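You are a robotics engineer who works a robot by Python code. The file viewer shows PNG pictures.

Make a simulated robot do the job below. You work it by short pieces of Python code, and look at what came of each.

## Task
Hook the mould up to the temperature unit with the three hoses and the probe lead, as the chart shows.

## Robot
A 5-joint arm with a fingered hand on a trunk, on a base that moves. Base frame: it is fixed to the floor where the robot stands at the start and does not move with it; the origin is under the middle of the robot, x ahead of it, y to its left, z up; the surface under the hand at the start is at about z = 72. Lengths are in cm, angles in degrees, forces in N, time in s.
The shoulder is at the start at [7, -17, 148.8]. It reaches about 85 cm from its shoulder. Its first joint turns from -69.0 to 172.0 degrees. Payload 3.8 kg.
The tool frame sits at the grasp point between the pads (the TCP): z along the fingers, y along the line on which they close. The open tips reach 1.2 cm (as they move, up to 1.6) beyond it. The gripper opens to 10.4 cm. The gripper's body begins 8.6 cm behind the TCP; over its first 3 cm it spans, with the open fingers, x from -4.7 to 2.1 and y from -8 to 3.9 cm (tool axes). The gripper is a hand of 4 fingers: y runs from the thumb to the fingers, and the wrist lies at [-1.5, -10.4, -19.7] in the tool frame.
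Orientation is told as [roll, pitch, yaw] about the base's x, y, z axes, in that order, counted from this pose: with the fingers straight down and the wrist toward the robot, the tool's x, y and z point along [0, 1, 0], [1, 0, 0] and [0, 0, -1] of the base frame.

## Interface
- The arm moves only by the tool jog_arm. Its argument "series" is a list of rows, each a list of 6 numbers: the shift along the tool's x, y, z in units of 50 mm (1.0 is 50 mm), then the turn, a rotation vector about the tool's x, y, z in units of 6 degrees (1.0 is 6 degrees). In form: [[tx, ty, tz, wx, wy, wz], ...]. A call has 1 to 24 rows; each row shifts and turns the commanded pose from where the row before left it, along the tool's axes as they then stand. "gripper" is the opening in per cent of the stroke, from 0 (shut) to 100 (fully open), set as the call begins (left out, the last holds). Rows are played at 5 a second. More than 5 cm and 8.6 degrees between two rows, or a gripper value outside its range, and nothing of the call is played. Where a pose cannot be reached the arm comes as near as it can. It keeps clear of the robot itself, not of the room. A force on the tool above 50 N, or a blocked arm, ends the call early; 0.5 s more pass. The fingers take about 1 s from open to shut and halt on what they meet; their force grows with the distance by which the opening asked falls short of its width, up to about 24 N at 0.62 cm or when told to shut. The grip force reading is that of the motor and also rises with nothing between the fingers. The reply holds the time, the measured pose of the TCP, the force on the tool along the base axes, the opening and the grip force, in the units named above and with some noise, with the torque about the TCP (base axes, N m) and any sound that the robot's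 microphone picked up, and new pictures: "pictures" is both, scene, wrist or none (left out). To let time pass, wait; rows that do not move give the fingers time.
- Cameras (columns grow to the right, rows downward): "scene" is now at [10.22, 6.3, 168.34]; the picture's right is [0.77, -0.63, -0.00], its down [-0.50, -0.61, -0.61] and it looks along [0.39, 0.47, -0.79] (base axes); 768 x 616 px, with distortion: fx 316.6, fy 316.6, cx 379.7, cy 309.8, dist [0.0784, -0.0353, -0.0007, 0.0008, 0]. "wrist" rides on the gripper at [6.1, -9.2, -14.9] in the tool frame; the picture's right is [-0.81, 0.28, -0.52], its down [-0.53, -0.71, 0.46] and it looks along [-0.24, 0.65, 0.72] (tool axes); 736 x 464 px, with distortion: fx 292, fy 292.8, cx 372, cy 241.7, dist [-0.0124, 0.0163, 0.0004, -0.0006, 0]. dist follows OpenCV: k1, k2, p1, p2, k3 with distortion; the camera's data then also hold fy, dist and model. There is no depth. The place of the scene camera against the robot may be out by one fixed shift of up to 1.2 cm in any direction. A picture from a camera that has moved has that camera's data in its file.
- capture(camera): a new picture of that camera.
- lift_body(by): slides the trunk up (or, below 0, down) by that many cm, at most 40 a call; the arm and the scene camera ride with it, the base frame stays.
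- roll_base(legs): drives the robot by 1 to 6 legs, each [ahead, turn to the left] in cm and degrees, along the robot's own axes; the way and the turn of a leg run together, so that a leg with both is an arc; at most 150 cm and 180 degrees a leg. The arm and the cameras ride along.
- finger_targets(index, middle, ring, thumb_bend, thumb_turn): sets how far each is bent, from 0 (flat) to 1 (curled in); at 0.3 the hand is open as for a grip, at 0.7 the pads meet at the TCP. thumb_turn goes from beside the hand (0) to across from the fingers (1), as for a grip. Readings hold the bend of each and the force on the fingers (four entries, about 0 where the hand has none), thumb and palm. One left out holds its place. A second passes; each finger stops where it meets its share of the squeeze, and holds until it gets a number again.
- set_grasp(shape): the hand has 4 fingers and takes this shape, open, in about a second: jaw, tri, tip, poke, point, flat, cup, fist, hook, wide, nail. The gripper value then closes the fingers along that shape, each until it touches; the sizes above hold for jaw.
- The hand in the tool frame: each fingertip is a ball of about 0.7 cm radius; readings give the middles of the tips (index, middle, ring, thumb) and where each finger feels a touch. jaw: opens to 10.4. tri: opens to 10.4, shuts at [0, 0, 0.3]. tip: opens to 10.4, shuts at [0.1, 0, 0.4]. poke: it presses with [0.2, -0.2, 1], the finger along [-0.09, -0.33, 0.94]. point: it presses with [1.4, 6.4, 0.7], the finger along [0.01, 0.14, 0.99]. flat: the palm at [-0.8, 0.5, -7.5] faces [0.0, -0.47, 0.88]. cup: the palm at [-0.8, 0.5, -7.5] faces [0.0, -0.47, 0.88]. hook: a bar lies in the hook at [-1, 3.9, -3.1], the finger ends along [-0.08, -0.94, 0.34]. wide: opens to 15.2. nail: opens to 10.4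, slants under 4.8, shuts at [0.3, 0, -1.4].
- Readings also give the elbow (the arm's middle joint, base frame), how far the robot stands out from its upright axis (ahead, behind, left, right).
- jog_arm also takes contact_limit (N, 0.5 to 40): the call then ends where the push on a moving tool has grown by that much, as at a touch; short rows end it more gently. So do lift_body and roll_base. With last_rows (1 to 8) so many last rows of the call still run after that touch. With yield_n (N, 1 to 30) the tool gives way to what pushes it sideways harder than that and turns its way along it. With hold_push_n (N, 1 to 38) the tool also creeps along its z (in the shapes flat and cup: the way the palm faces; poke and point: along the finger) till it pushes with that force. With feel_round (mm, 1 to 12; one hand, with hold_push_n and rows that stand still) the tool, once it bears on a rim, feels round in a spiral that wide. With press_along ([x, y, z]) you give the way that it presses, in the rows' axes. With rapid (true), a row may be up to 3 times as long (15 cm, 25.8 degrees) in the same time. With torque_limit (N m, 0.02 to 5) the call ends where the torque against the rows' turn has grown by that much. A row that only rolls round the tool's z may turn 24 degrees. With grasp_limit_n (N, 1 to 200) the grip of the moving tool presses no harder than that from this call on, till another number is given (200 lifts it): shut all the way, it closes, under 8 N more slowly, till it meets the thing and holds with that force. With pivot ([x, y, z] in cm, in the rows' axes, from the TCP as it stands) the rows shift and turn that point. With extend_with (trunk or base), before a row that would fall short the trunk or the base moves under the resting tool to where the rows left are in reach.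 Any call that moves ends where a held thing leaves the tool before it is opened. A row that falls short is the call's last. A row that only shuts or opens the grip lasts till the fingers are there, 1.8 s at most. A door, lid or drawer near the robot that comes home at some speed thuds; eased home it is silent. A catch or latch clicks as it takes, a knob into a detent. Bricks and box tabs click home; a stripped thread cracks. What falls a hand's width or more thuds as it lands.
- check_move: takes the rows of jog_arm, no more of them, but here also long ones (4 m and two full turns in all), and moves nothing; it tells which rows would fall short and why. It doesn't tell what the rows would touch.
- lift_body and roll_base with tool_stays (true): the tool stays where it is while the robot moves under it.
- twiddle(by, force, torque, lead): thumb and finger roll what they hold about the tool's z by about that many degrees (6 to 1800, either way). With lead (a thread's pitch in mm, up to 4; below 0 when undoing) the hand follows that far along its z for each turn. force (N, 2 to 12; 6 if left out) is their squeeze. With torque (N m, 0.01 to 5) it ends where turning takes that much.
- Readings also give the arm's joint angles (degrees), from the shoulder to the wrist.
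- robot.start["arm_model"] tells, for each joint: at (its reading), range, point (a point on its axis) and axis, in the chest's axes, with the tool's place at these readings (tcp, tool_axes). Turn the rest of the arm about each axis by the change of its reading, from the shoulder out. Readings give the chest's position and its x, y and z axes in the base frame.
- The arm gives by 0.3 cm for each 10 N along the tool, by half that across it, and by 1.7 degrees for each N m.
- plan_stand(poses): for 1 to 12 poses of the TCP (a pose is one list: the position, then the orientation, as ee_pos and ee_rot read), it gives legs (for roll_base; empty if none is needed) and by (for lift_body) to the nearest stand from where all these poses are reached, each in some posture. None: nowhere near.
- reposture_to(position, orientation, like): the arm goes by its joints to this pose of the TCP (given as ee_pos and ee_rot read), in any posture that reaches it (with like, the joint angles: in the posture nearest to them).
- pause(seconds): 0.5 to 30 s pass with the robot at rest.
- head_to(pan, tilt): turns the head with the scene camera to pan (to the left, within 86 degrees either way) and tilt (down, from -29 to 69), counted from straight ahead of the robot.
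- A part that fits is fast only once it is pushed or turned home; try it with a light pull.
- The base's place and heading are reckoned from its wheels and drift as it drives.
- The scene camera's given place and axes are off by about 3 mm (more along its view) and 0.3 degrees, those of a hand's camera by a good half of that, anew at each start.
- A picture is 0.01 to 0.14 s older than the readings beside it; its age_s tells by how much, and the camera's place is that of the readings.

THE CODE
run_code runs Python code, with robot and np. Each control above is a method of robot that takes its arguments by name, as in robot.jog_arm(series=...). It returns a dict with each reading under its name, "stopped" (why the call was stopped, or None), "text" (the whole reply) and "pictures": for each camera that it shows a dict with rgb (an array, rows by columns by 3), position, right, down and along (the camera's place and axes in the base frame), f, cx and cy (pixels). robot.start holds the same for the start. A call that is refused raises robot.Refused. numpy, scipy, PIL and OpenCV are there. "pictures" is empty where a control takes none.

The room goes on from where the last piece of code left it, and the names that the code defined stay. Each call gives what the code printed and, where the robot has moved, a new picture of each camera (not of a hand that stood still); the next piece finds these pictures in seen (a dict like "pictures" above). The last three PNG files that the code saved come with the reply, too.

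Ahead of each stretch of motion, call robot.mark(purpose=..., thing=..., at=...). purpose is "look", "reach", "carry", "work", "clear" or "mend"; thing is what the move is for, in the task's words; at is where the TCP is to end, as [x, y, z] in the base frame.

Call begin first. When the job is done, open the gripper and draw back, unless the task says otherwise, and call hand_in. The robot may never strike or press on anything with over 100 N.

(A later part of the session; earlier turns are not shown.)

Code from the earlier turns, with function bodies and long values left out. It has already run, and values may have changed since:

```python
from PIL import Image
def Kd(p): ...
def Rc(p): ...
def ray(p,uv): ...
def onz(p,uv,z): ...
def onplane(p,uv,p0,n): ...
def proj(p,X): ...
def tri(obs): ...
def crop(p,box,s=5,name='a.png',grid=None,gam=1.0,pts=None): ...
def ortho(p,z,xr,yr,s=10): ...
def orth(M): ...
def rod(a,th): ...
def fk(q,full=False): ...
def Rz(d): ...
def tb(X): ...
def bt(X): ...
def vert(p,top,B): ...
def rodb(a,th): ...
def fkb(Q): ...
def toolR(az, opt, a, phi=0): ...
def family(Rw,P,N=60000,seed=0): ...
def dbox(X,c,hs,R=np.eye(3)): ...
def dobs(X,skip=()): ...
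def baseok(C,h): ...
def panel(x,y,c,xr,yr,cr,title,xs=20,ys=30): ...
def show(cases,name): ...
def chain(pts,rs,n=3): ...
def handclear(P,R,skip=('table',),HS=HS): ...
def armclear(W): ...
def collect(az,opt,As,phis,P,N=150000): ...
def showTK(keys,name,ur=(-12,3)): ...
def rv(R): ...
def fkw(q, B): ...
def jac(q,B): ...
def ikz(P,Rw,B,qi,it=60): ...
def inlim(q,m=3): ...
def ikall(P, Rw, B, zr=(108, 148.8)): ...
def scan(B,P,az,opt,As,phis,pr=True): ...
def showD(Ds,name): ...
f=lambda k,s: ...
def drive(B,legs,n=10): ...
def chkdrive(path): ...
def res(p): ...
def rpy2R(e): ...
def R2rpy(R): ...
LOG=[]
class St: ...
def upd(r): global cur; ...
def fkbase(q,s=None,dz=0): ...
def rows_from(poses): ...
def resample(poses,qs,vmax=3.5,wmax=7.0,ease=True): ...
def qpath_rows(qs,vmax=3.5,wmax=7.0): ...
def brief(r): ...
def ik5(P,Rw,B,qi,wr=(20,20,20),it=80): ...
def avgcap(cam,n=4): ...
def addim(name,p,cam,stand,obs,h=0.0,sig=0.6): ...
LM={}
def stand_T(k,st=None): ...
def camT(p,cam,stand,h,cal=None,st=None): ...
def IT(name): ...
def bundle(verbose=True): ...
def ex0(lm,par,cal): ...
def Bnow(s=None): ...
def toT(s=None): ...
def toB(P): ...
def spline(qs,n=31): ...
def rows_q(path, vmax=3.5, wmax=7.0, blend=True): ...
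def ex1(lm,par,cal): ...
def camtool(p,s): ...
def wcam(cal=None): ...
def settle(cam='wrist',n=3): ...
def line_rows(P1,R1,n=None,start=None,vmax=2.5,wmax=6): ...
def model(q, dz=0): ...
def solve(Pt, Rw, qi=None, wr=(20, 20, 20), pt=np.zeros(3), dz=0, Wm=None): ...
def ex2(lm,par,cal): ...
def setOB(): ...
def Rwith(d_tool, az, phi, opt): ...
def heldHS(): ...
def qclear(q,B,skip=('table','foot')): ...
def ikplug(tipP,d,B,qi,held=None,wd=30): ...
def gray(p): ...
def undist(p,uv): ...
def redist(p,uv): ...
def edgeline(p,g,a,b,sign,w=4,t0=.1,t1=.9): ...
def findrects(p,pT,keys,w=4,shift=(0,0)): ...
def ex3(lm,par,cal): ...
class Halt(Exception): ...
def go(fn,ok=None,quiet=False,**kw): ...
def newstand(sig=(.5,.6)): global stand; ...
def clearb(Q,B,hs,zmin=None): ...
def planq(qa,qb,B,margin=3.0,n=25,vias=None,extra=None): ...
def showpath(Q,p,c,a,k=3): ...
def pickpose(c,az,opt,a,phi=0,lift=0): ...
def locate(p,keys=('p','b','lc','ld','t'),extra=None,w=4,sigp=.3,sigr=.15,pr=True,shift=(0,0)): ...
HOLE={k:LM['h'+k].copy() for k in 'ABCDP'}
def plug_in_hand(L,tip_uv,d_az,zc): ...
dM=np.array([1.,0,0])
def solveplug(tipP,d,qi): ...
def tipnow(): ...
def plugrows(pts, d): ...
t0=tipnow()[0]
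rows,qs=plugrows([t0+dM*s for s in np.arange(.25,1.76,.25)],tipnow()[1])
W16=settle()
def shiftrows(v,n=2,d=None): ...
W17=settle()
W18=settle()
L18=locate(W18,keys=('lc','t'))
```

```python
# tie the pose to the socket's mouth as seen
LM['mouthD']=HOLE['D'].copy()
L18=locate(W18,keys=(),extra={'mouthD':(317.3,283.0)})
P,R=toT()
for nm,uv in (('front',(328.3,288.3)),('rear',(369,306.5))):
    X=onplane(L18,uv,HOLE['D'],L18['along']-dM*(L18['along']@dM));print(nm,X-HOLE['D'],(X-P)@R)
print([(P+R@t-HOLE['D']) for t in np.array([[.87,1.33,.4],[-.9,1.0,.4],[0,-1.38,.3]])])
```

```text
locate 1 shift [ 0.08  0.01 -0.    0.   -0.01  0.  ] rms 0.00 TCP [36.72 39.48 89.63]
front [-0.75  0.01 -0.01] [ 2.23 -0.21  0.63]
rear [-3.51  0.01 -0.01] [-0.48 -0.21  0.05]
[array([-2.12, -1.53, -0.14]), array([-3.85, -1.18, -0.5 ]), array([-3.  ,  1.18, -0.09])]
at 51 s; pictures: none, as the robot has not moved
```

```python
go('jog_arm',series=shiftrows([-.25,.18,.22],1),quiet=True)
r=go('jog_arm',series=[[0]*6]*5,gripper=0,grasp_limit_n=12)
W19=settle();print(tipnow()[0]-t0,tb(cur.F))
crop(W19,(260,220,420,350),8,'a.png',gam=.6,grid=10)
```

```text
[jog_arm] stopped None; time_s 53.8; ee_pos [26.06, 46.41, 89.78]; ee_rot [12.1, 3.2, -76.3]; force [-1.5, 0.3, -0.6]; torque [0.02, -0.04, -0.03]
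finger_gap 1.09; gripper_force 10.8; finger forces [6.1, 5.0, 0.0, 0.0, 10.8, 0.1]
fingertips [[0.94, 1.35, 0.45], [-0.86, 1.09, 0.41], [-2.53, -0.67, -6.3], [0.06, -1.32, 0.31]]
joint angles [8.1, 27.0, 0.0, 70.9, 0.0, -104.6, 151.0]; chest position [-25.88, 20.03, 145.81]; 
  >> mean force: [-0.12, -0.01, 0.17]
  >> touch: [[0.89, 0.9, 0.42], [-0.81, 0.68, 0.3], -, [0.07, -0.86, 0.44]]
  >> joints allow a turn about the tool's z of: [0.0, 0.0]
[-0.98  0.2  -0.14] [-1.39  0.65 -0.6 ]
at 54 s; pictures: scene, wrist, a.png
```

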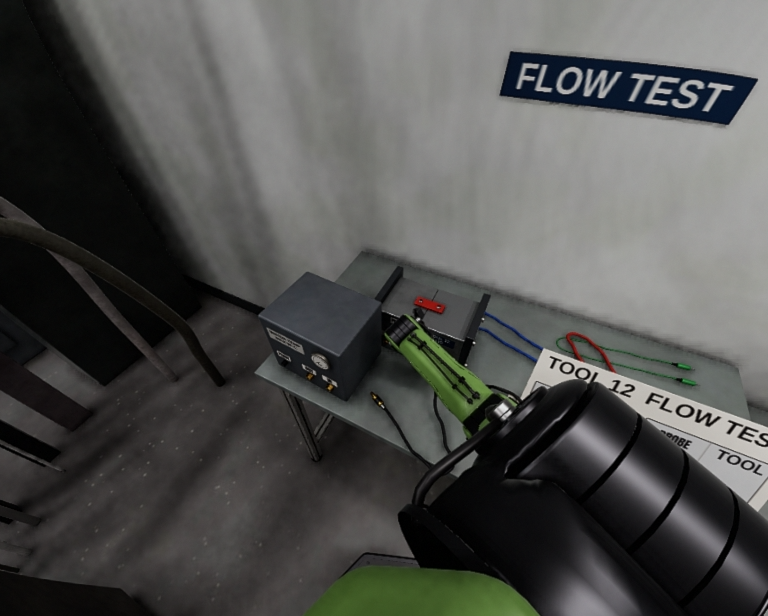

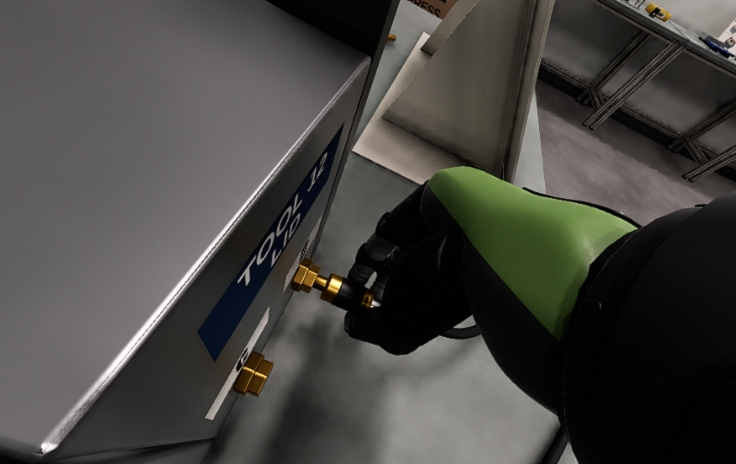

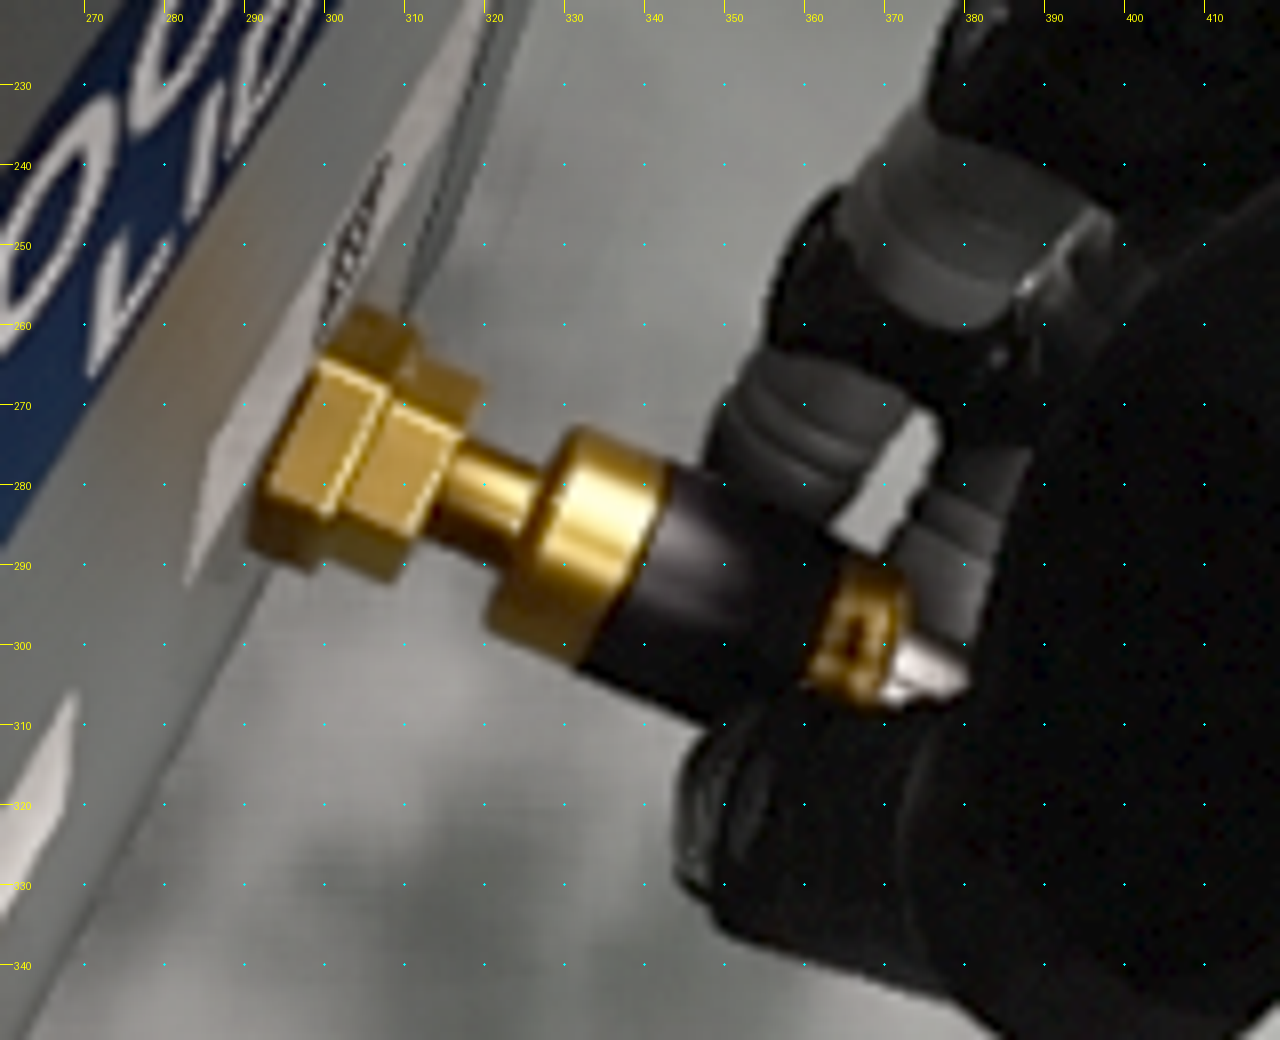

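```python
robot.mark(purpose="work",thing="black hose, push the plug home in port D",at=toB(toT()[0]+dM*.9).round(1).tolist())
t1=tipnow()[0]
r=go('jog_arm',series=shiftrows([.9,0,0],4)+[[0]*6]*3,gripper=0,grasp_limit_n=18,contact_limit=25,ok='force')
W20=settle();print(tipnow()[0]-t1,tb(cur.F))
crop(W20,(260,220,420,350),8,'a.png',gam=.6,grid=10)
```

```text
[jog_arm] stopped None; time_s 55.4; ee_pos [26.25, 46.46, 89.76]; ee_rot [11.9, 2.8, -76.5]; force [-12.5, -4.4, 2.1]; torque [0.0, 0.0, -0.11]
finger_gap 1.05; gripper_force 18.1; finger forces [10.2, 12.4, 0.0, 0.1, 17.7, 0.0]
fingertips [[0.94, 1.35, 0.45], [-0.78, 1.1, 0.26], [-2.48, -0.38, -6.62], [-0.04, -1.26, 0.28]]
joint angles [9.0, 27.0, 0.0, 69.1, 0.0, -104.1, 150.5]; chest position [-26.25, 19.73, 145.74]; 
  >> mean force: [-12.63, -5.17, 1.4]
  >> touch: [[0.85, 0.94, 0.4], [-0.61, 0.86, 0.35], -, [-0.1, -0.8, 0.33]]
  >> joints allow a turn about the tool's z of: [0.0, 0.0]
[ 0.19 -0.01 -0.27] [-13.19  -1.31   2.1 ]
at 55 s; pictures: scene, wrist, a.png
```

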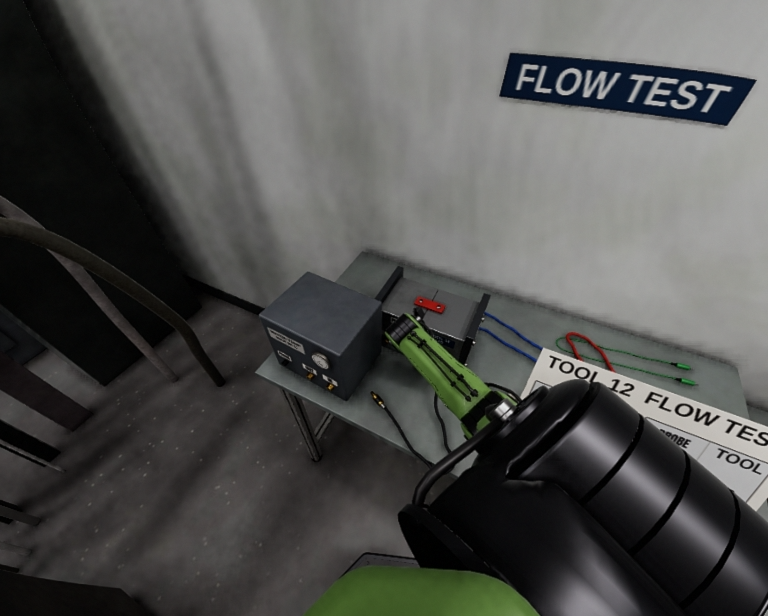

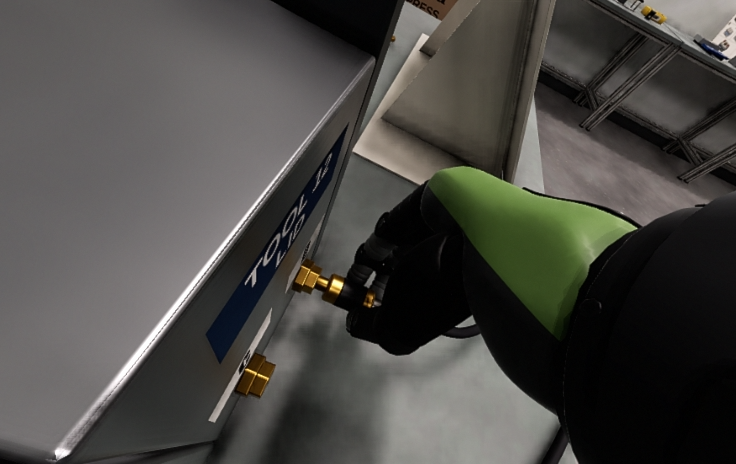

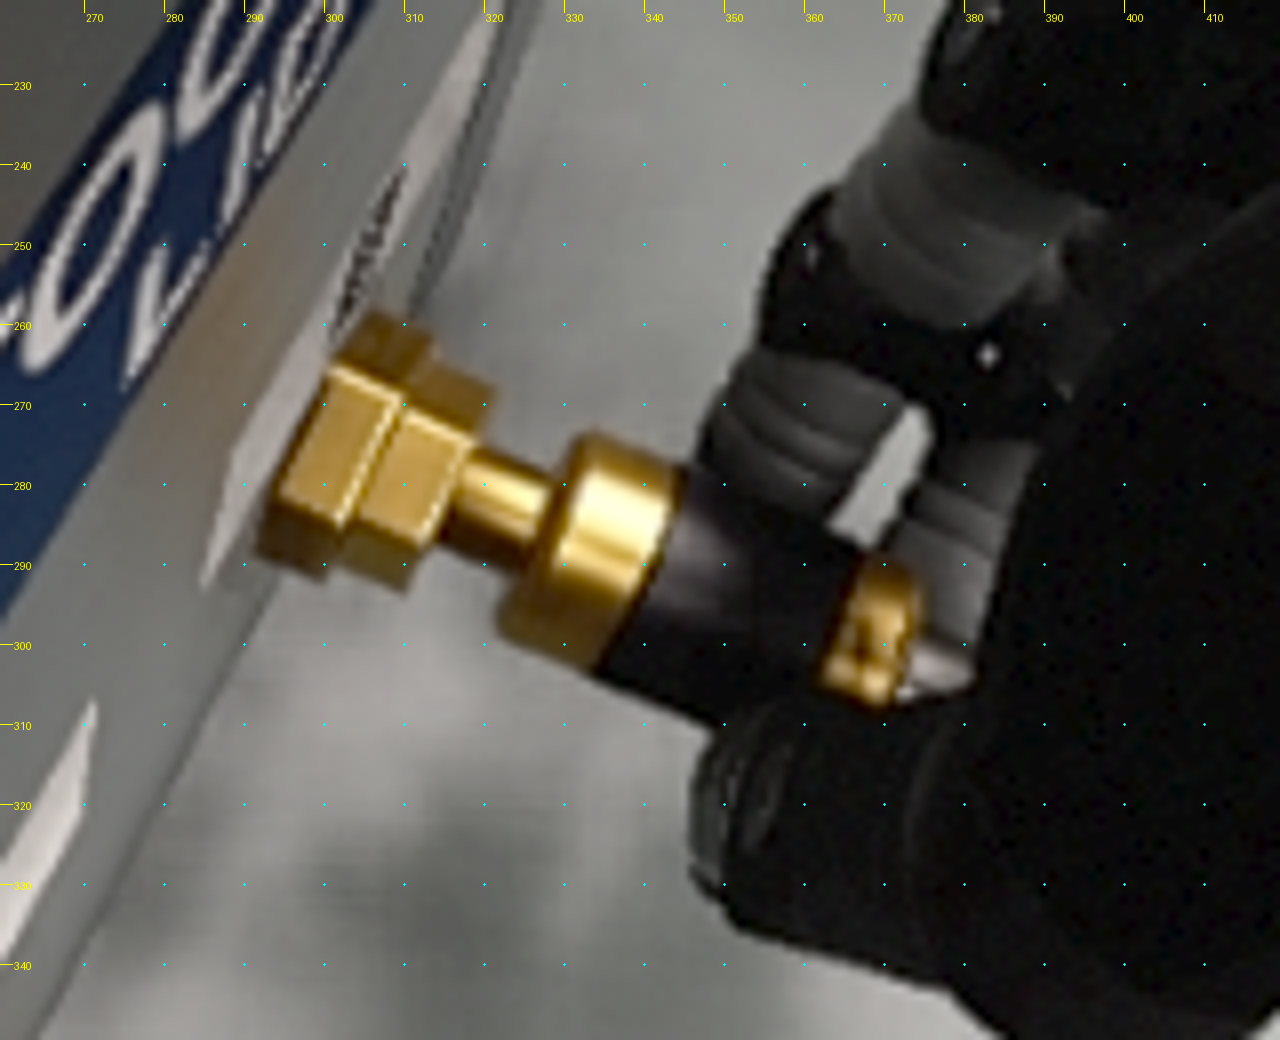

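```python
r=go('jog_arm',series=shiftrows([.65,0,0],4)+[[0]*6]*3,gripper=0,grasp_limit_n=24,contact_limit=16,ok='force')
W21=settle();print(tipnow()[0]-t1,tb(cur.F))
crop(W21,(260,220,420,350),8,'a.png',gam=.6,grid=10)
```

```text
[jog_arm] stopped None; time_s 57.0; ee_pos [26.47, 46.64, 89.77]; ee_rot [11.8, 2.5, -76.7]; force [-20.4, -8.6, 2.7]; torque [0.01, 0.1, -0.2]
finger_gap 0.98; gripper_force 24.3; finger forces [14.0, 18.5, 0.0, 0.0, 23.7, 0.0]
fingertips [[0.97, 1.28, 0.42], [-0.98, 1.08, 0.31], [-2.48, -0.38, -6.62], [-0.36, -1.22, 0.19]]
joint angles [9.9, 27.2, 0.0, 67.5, 0.0, -103.7, 150.0]; chest position [-26.41, 19.78, 145.9]; 
  >> mean force: [-20.12, -7.56, 3.31]
  >> touch: [[0.86, 0.99, 0.44], [-0.71, 0.77, 0.36], -, [-0.35, -0.79, 0.43]]
  >> joints allow a turn about the tool's z of: [0.0, 0.0]
[ 0.54 -0.12 -0.1 ] [-21.86  -3.52   2.7 ]
at 57 s; pictures: scene, wrist, a.png
```

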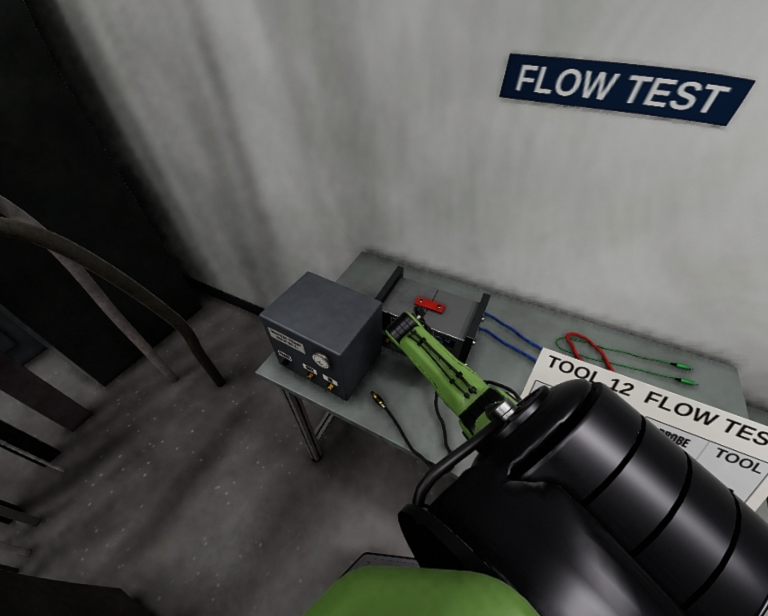

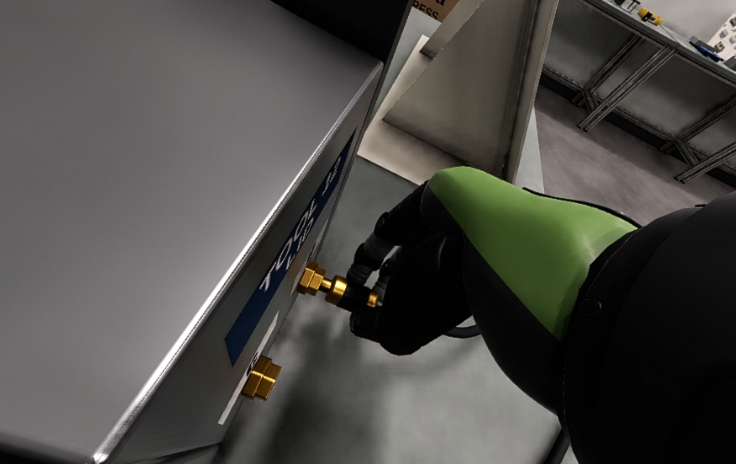

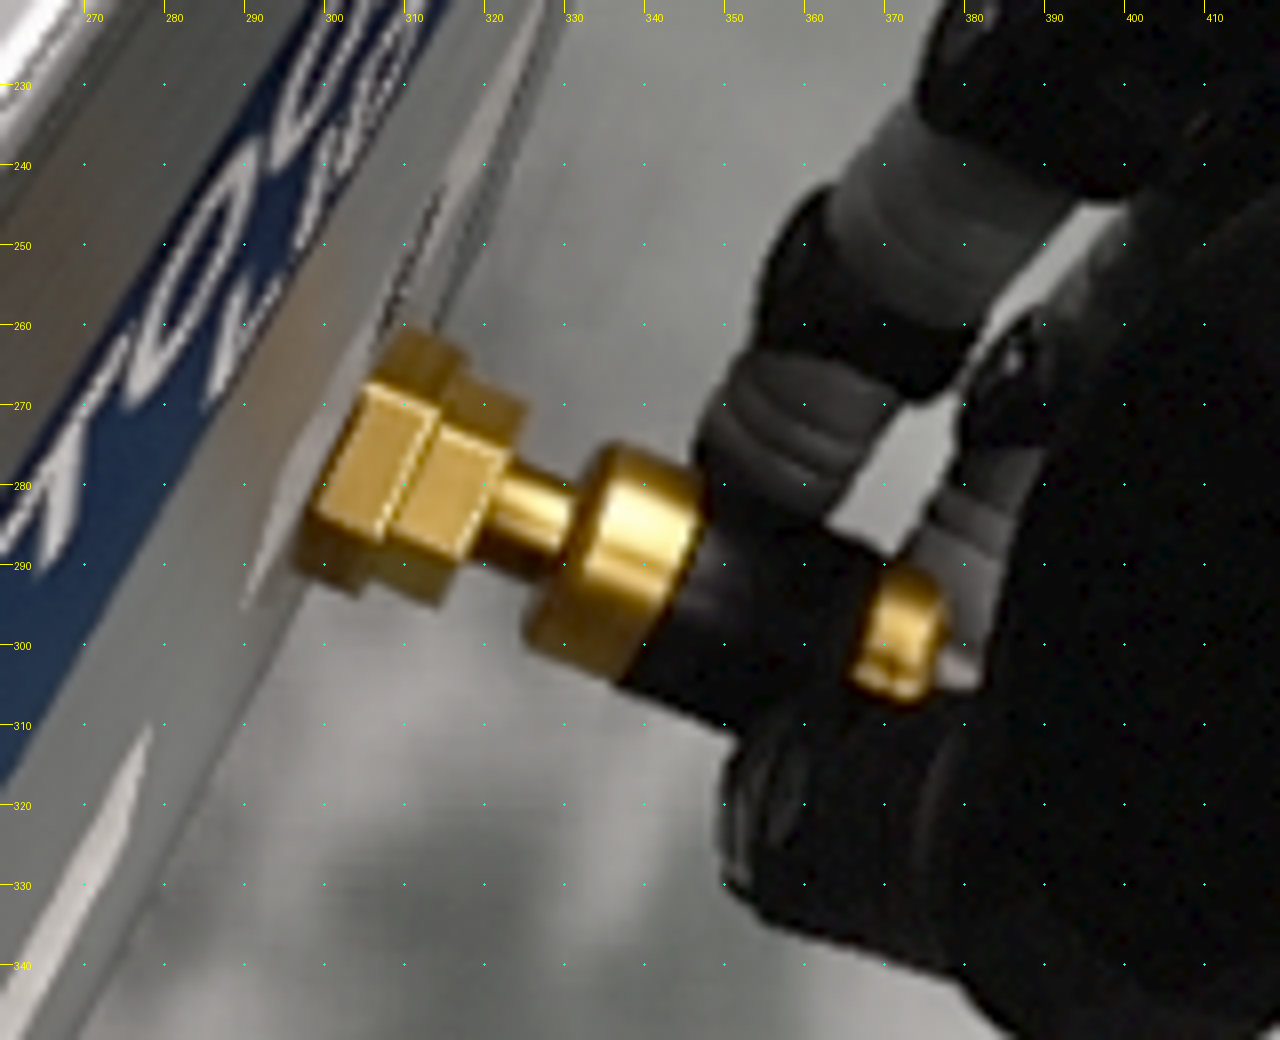

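```python
r=go('jog_arm',series=shiftrows([.15,-.15,.15],1)+shiftrows([.5,0,0],4)+[[0]*6]*3,gripper=0,grasp_limit_n=200,contact_limit=14,ok='force')
W22=settle();print(tipnow()[0]-t1,tb(cur.F))
crop(W22,(260,220,420,350),8,'a.png',gam=.6,grid=10)
```

```text
[jog_arm] stopped None; time_s 58.8; ee_pos [26.7, 46.49, 89.93]; ee_rot [11.4, 2.1, -76.6]; force [-28.6, -10.6, 2.4]; torque [0.03, 0.18, -0.26]
finger_gap 0.97; gripper_force 23.5; finger forces [12.8, 23.6, 0.0, 0.0, 24.0, 0.0]
fingertips [[0.97, 1.28, 0.42], [-1.17, 1.24, 0.28], [-2.48, -0.38, -6.62], [-0.54, -1.08, 0.22]]
joint angles [10.6, 27.4, 0.0, 66.2, 0.0, -103.6, 149.2]; chest position [-26.63, 19.66, 145.88]; 
  >> mean force: [-27.66, -9.95, 2.7]
  >> touch: [[0.84, 0.95, 0.41], [-0.91, 0.96, 0.4], -, [-0.51, -0.85, 0.3]]
  >> joints allow a turn about the tool's z of: [0.0, 0.0]
[ 0.59 -0.16  0.09] [-30.3   -3.52   2.4 ]
at 59 s; pictures: scene, wrist, a.png
```

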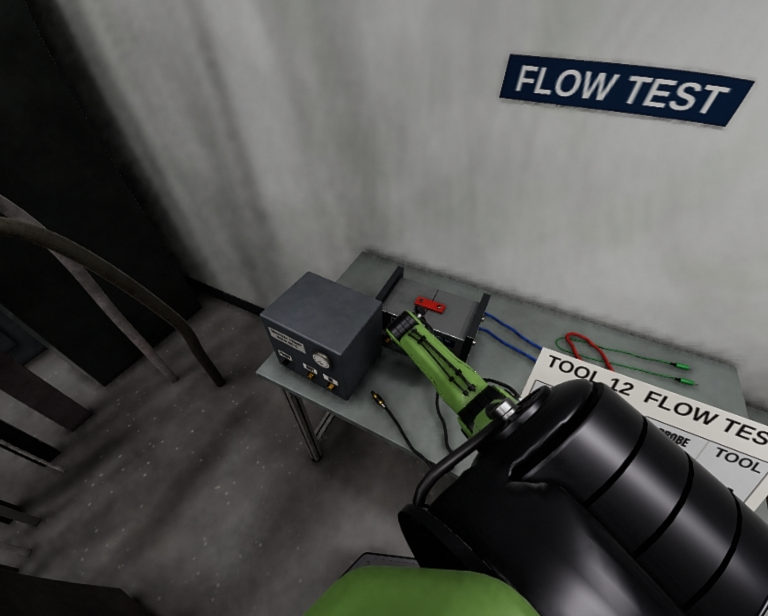

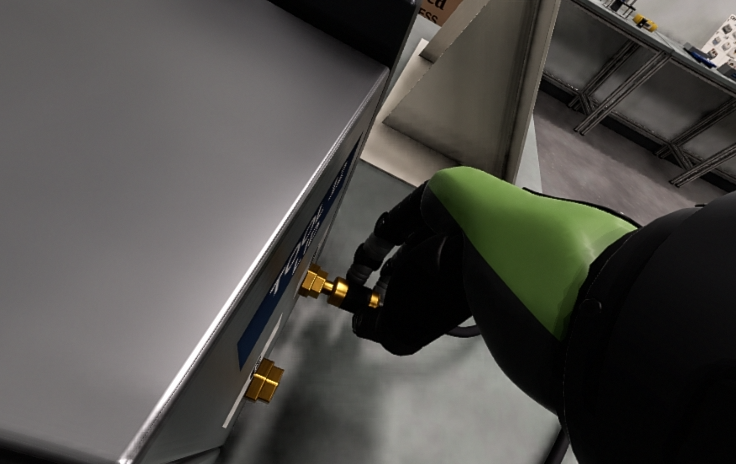

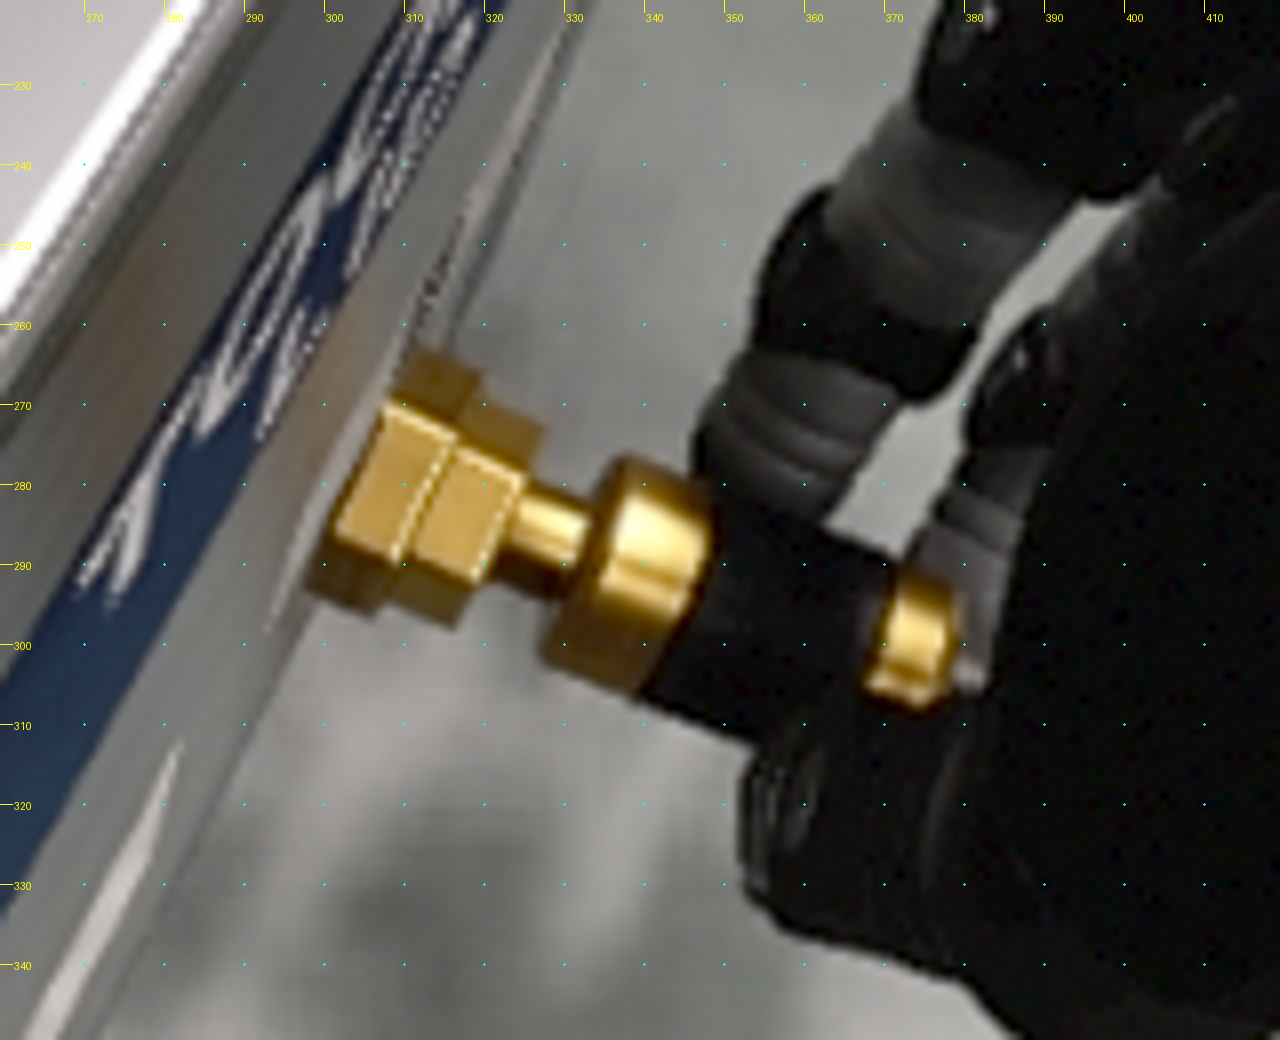

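```python
print([l for s in LOG for l in s.r['text'].split('\n') if 'sound' in l or 'heard' in l or 'click' in l], LOG[-1].r.keys())
robot.mark(purpose="work",thing="black hose plug in port D: light pull",at=toB(toT()[0]-dM*.8).round(1).tolist())
r=go('jog_arm',series=shiftrows([-1.7,.1,-.1],4)+[[0]*6]*3,grasp_limit_n=20)
W23=settle();print(tipnow()[0]-t1,tb(r['mean force']))
a1=crop(W23,(290,250,390,330),7,None,gam=.6,grid=10)
r=go('jog_arm',series=shiftrows([-.55,0,0],3)+[[0]*6]*3)
W24=settle();print(tipnow()[0]-t1,tb(r['mean force']))
a2=crop(W24,(290,250,390,330),7,None,gam=.6,grid=10)
Image.fromarray(np.hstack([np.array(a1),np.array(a2)])).save('a.png')
```

```text
[] dict_keys(['stopped', 'text', 'time_s', 'ee_pos', 'ee_rot', 'force', 'mean force', 'torque', 'finger_gap', 'gripper_force', 'shape', 'bend', 'finger forces', 'fingertips', 'touch', 'joint angles', 'elbow', "joints allow a turn about the tool's z of", 'trunk travel left (down, up)', 'robot x, y, heading', 'stands out', 'chest position', 'chest axes', 'head pan, tilt', 'pictures'])
[jog_arm] stopped None; time_s 60.3; ee_pos [26.34, 46.57, 89.93]; ee_rot [11.9, 2.8, -76.2]; force [-3.7, -0.8, 2.4]; torque [0.02, 0.0, -0.05]
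finger_gap 0.94; gripper_force 19.9; finger forces [9.6, 13.8, 0.1, 0.0, 18.3, 0.1]
fingertips [[0.79, 1.39, 0.4], [-0.91, 1.08, 0.25], [-2.48, -0.38, -6.62], [-0.2, -1.15, 0.26]]
joint angles [8.8, 27.1, 0.0, 69.7, 0.0, -104.3, 150.4]; chest position [-26.07, 19.93, 145.85]; 
  >> mean force: [-4.39, -1.64, 2.55]
  >> touch: [[0.82, 0.86, 0.45], [-0.67, 0.93, 0.32], -, [-0.19, -0.85, 0.27]]
  >> joints allow a turn about the tool's z of: [0.0, 0.0]
[ 0.33 -0.    0.08] [-4.65 -0.55  2.55]
[jog_arm] stopped None; time_s 61.8; ee_pos [26.15, 46.45, 89.92]; ee_rot [12.5, 3.3, -76.3]; force [4.4, 1.3, 1.5]; torque [0.01, -0.02, -0.08]
finger_gap 0.93; gripper_force 19.8; finger forces [9.9, 10.2, 0.0, 0.0, 18.1, 0.1]
fingertips [[0.92, 1.43, 0.42], [-0.7, 1.07, 0.31], [-2.48, -0.38, -6.62], [-0.1, -1.19, 0.26]]
joint angles [7.9, 27.1, 0.0, 71.3, 0.0, -104.6, 151.3]; chest position [-25.73, 20.0, 145.84]; 
  >> mean force: [4.65, 1.39, 1.16]
  >> touch: [[0.93, 0.95, 0.5], [-0.68, 0.83, 0.43], -, [-0.13, -0.82, 0.4]]
  >> joints allow a turn about the tool's z of: [0.0, 0.0]
[ 0.18 -0.01  0.1 ] [4.85 0.25 1.16]
at 62 s; pictures: scene, wrist, a.png
```

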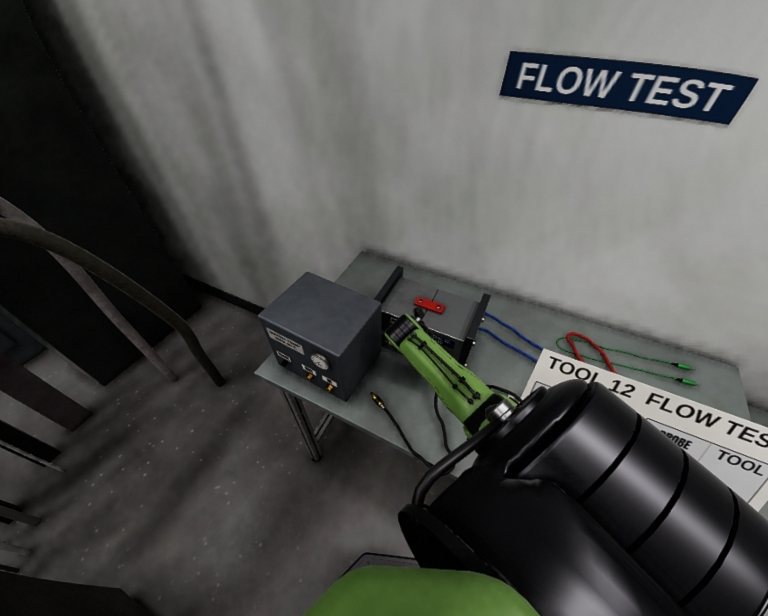

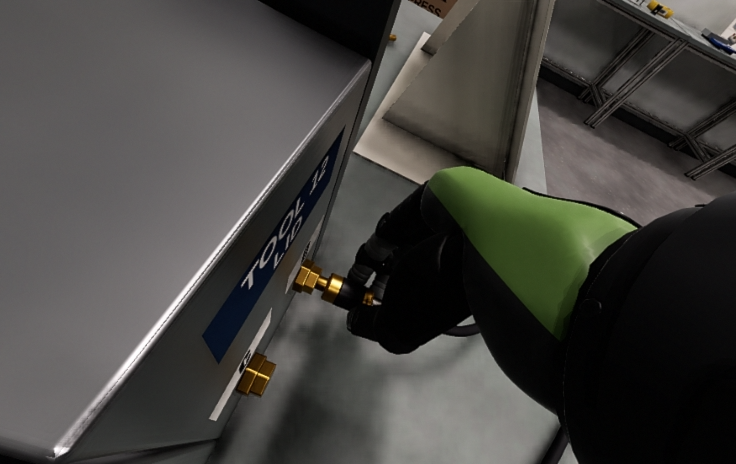

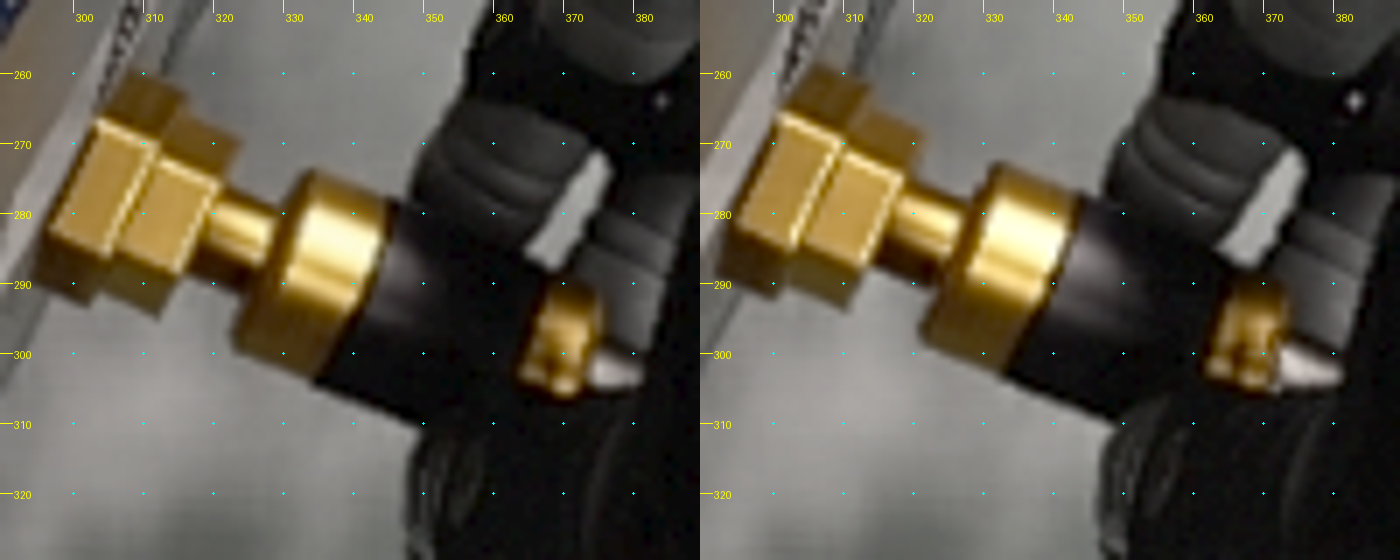

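```python
r=go('jog_arm',series=shiftrows([-.55,0,.03],4)+[[0]*6]*3,grasp_limit_n=200)
W25=settle();print(tipnow()[0]-t1,tb(r['mean force']))
a2=crop(W25,(290,250,390,330),7,None,gam=.6,grid=10)
Image.fromarray(np.hstack([np.array(a1),np.array(a2)])).save('a.png')
```

```text
[jog_arm] stopped None; time_s 63.3; ee_pos [25.45, 46.16, 89.74]; ee_rot [12.3, 3.3, -76.3]; force [0.6, -0.1, -0.6]; torque [-0.03, 0.01, 0.0]
finger_gap 0.72; gripper_force 17.0; finger forces [8.5, 7.4, 0.1, 0.0, 15.7, 0.1]
fingertips [[1.02, 1.28, 0.44], [-0.89, 1.15, 0.4], [-2.48, -0.38, -6.62], [-0.12, -1.32, 0.31]]
joint angles [7.0, 26.7, 0.0, 72.7, 0.0, -105.3, 151.6]; chest position [-25.87, 19.94, 145.86]; 
  >> mean force: [-0.05, -0.21, 0.54]
  >> touch: [[0.89, 0.91, 0.57], [-0.95, 0.73, 0.43], -, [-0.1, -0.75, 0.4]]
  >> joints allow a turn about the tool's z of: [0.0, 0.0]
[-0.61 -0.12  0.09] [-0.1  -0.19  0.54]
at 63 s; pictures: scene, wrist, a.png
```

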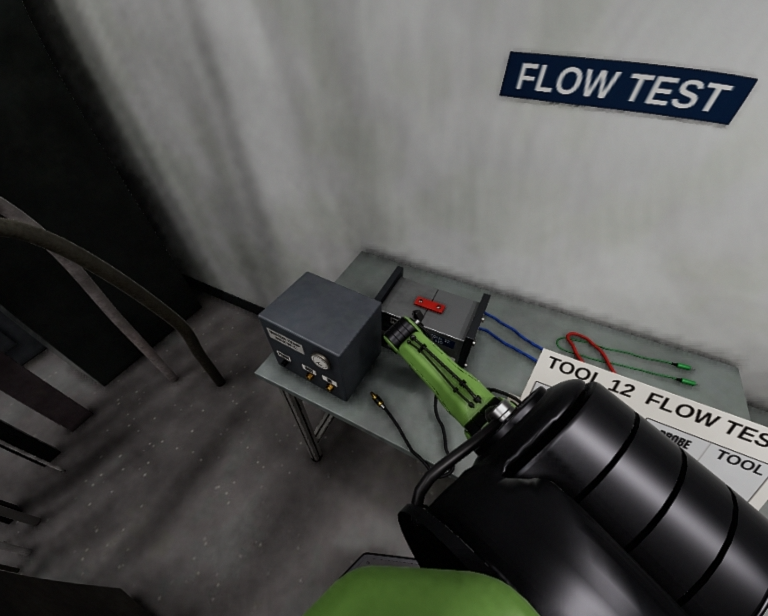

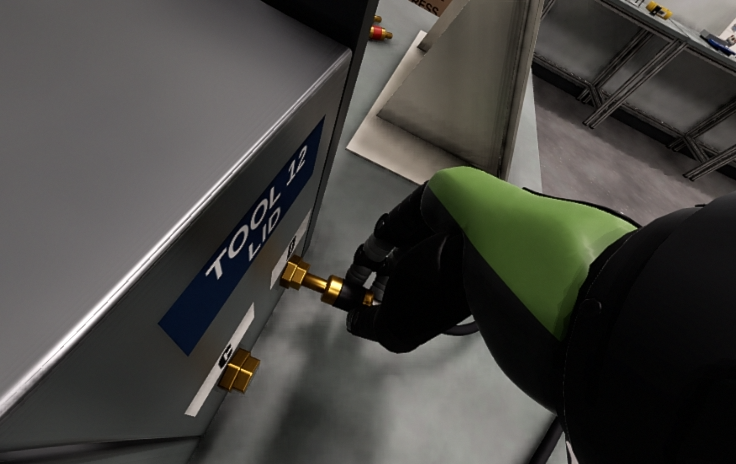

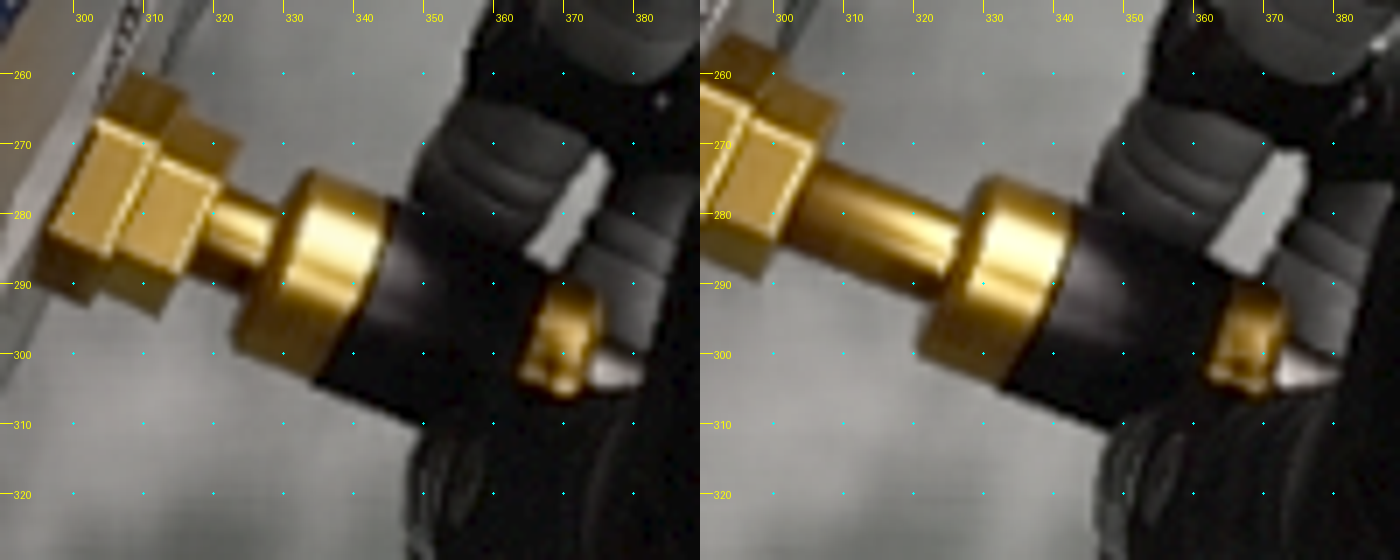

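```python
robot.mark(purpose="work",thing="black hose, push the plug home in port D",at=toB(toT()[0]+dM*1.0).round(1).tolist())
t2=tipnow()[0];ims=[];prof=[]
for i in range(8):
    r=go('jog_arm',series=shiftrows([.17,0,0],1)+[[0]*6]*3,quiet=True)
    w=settle(n=2);F=tb(r['mean force']);print(i,tipnow()[0]-t2,F,r['finger forces'],r['torque'],[l for l in r['text'].split('\n') if 'sound' in l]);prof.append(w)
    ims.append(np.array(crop(w,(285,250,365,315),5,None,gam=.6)))
    if -F[0]>11: break
while len(ims)%3: ims.append(ims[0]*0)
Image.fromarray(np.vstack([np.hstack(ims[i:i+3]) for i in range(0,len(ims),3)])).save('a.png')
```

```text
0 [ 0.28  0.1  -0.09] [-1.15 -1.2   0.08] [11.0, 8.4, 0.1, 0.0, 19.7, 0.0] [0.02, -0.08, -0.02] []
1 [ 0.27  0.01 -0.12] [-4.1  -1.78  0.34] [12.9, 22.1, 0.0, 0.0, 25.2, 0.0] [0.02, 0.02, -0.1] []
2 [ 0.16 -0.09 -0.06] [-6.73 -3.17 -0.14] [13.2, 22.9, 0.1, 0.1, 24.9, 0.0] [-0.01, 0.04, -0.11] []
3 [ 0.09 -0.   -0.28] [-8.86 -3.35 -0.29] [13.4, 23.3, 0.0, 0.0, 25.4, 0.0] [0.01, 0.07, -0.11] []
4 [ 0.4  -0.07 -0.15] [-11.13  -3.36   0.27] [13.3, 24.3, 0.0, 0.1, 25.5, 0.0] [-0.01, 0.06, -0.11] []
at 68 s; pictures: scene, wrist, a.png
```

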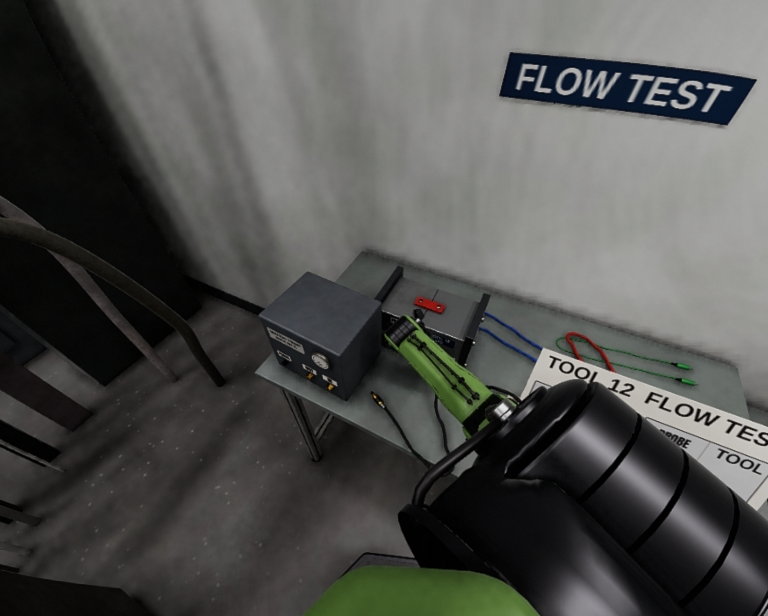

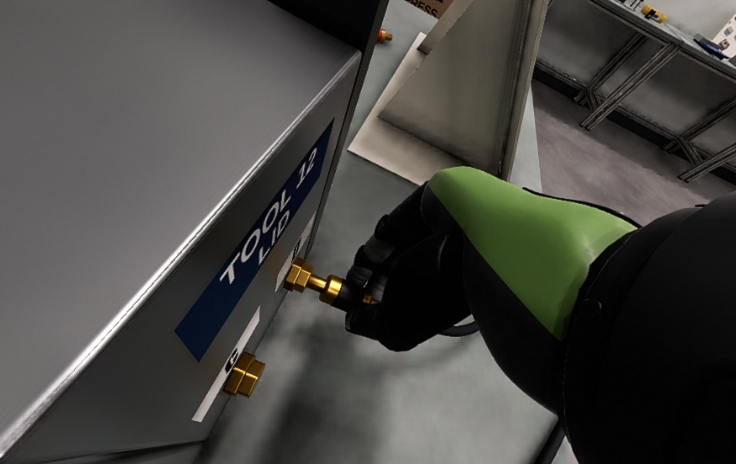

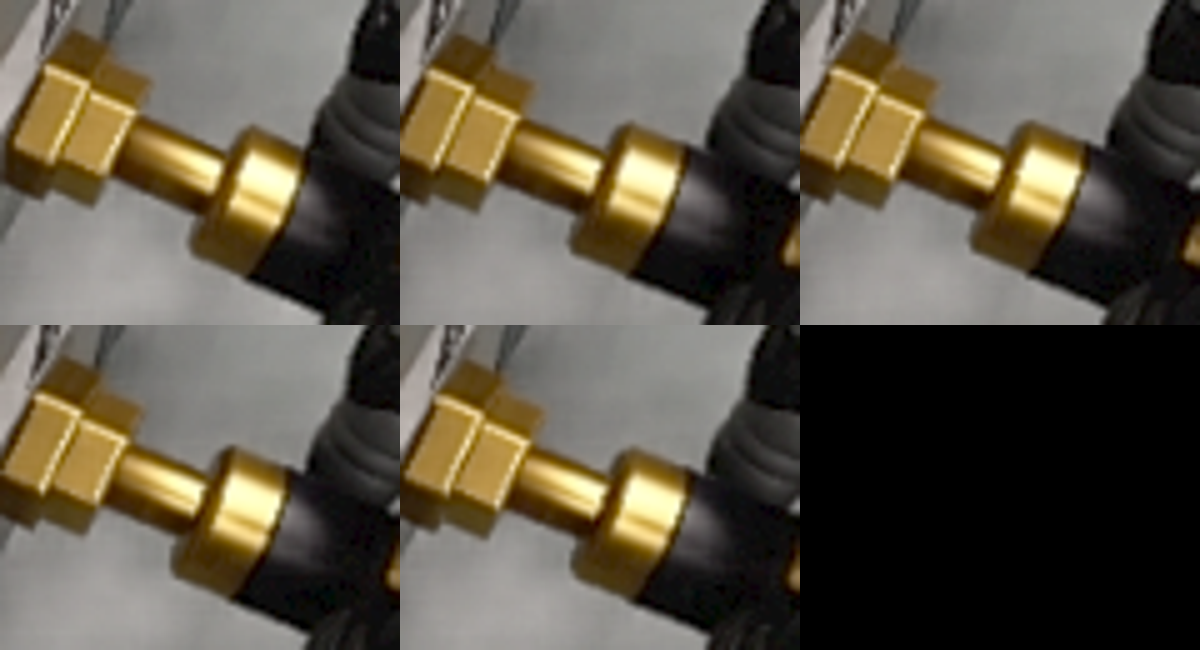

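```python
crop(prof[-1],(280,245,390,325),10,'b.png',gam=.55,grid=10)
P,R=toT();HELD=dict(d=R.T@Rz(4)@dM,tip=np.array([4.05,-.25,1.25]),opt=1)
r=go('jog_arm',series=shiftrows([-.45,-.17,0],2,d=dM)+[[0]*6]*3,grasp_limit_n=14,quiet=True)
w=settle(n=2);F=tb(r['mean force']);print(F,r['finger forces'],r['torque']);ims=[np.array(crop(w,(285,250,365,315),5,None,gam=.6))]
t2=tipnow()[0]
for i in range(8):
    r=go('jog_arm',series=shiftrows([.2,.04*F[1],.04*F[2]],1)+[[0]*6]*3,quiet=True)
    w=settle(n=2);F=tb(r['mean force']);print(i,tipnow()[0]-t2,F,r['finger forces'],r['torque'],[l for l in r['text'].split('\n') if 'sound' in l]);prof.append(w)
    ims.append(np.array(crop(w,(285,250,365,315),5,None,gam=.6)))
    if -F[0]>11: break
def tile(ims,n=3,name='a.png'):
    ims=[np.array(i) for i in ims]
    while len(ims)%n: ims.append(ims[0]*0)
    Image.fromarray(np.vstack([np.hstack(ims[i:i+n]) for i in range(0,len(ims),n)])).save(name)
tile(ims)
```

```text
[-1.45 -1.57  0.53] [9.2, 11.0, 0.0, 0.0, 16.1, 0.1] [0.04, 0.03, -0.01]
0 [ 0.03 -0.02 -0.02] [-4.33 -1.43  0.26] [9.1, 11.9, 0.1, 0.0, 16.4, 0.0] [0.03, 0.03, -0.05] []
1 [ 0.19  0.24 -0.01] [-6.8  -1.21  0.27] [9.0, 13.0, 0.0, 0.1, 16.6, 0.0] [0.04, 0.04, -0.07] []
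2 [ 0.15 -0.06 -0.03] [-10.04  -1.88   0.26] [8.4, 13.4, 0.0, 0.0, 15.2, 0.1] [0.02, 0.06, -0.05] []
3 [ 0.39 -0.11 -0.06] [-11.48  -1.14   0.68] [8.0, 13.6, 0.0, 0.0, 15.9, 0.1] [-0.03, 0.06, -0.08] []
at 73 s; pictures: scene, wrist, b.png, a.png
```

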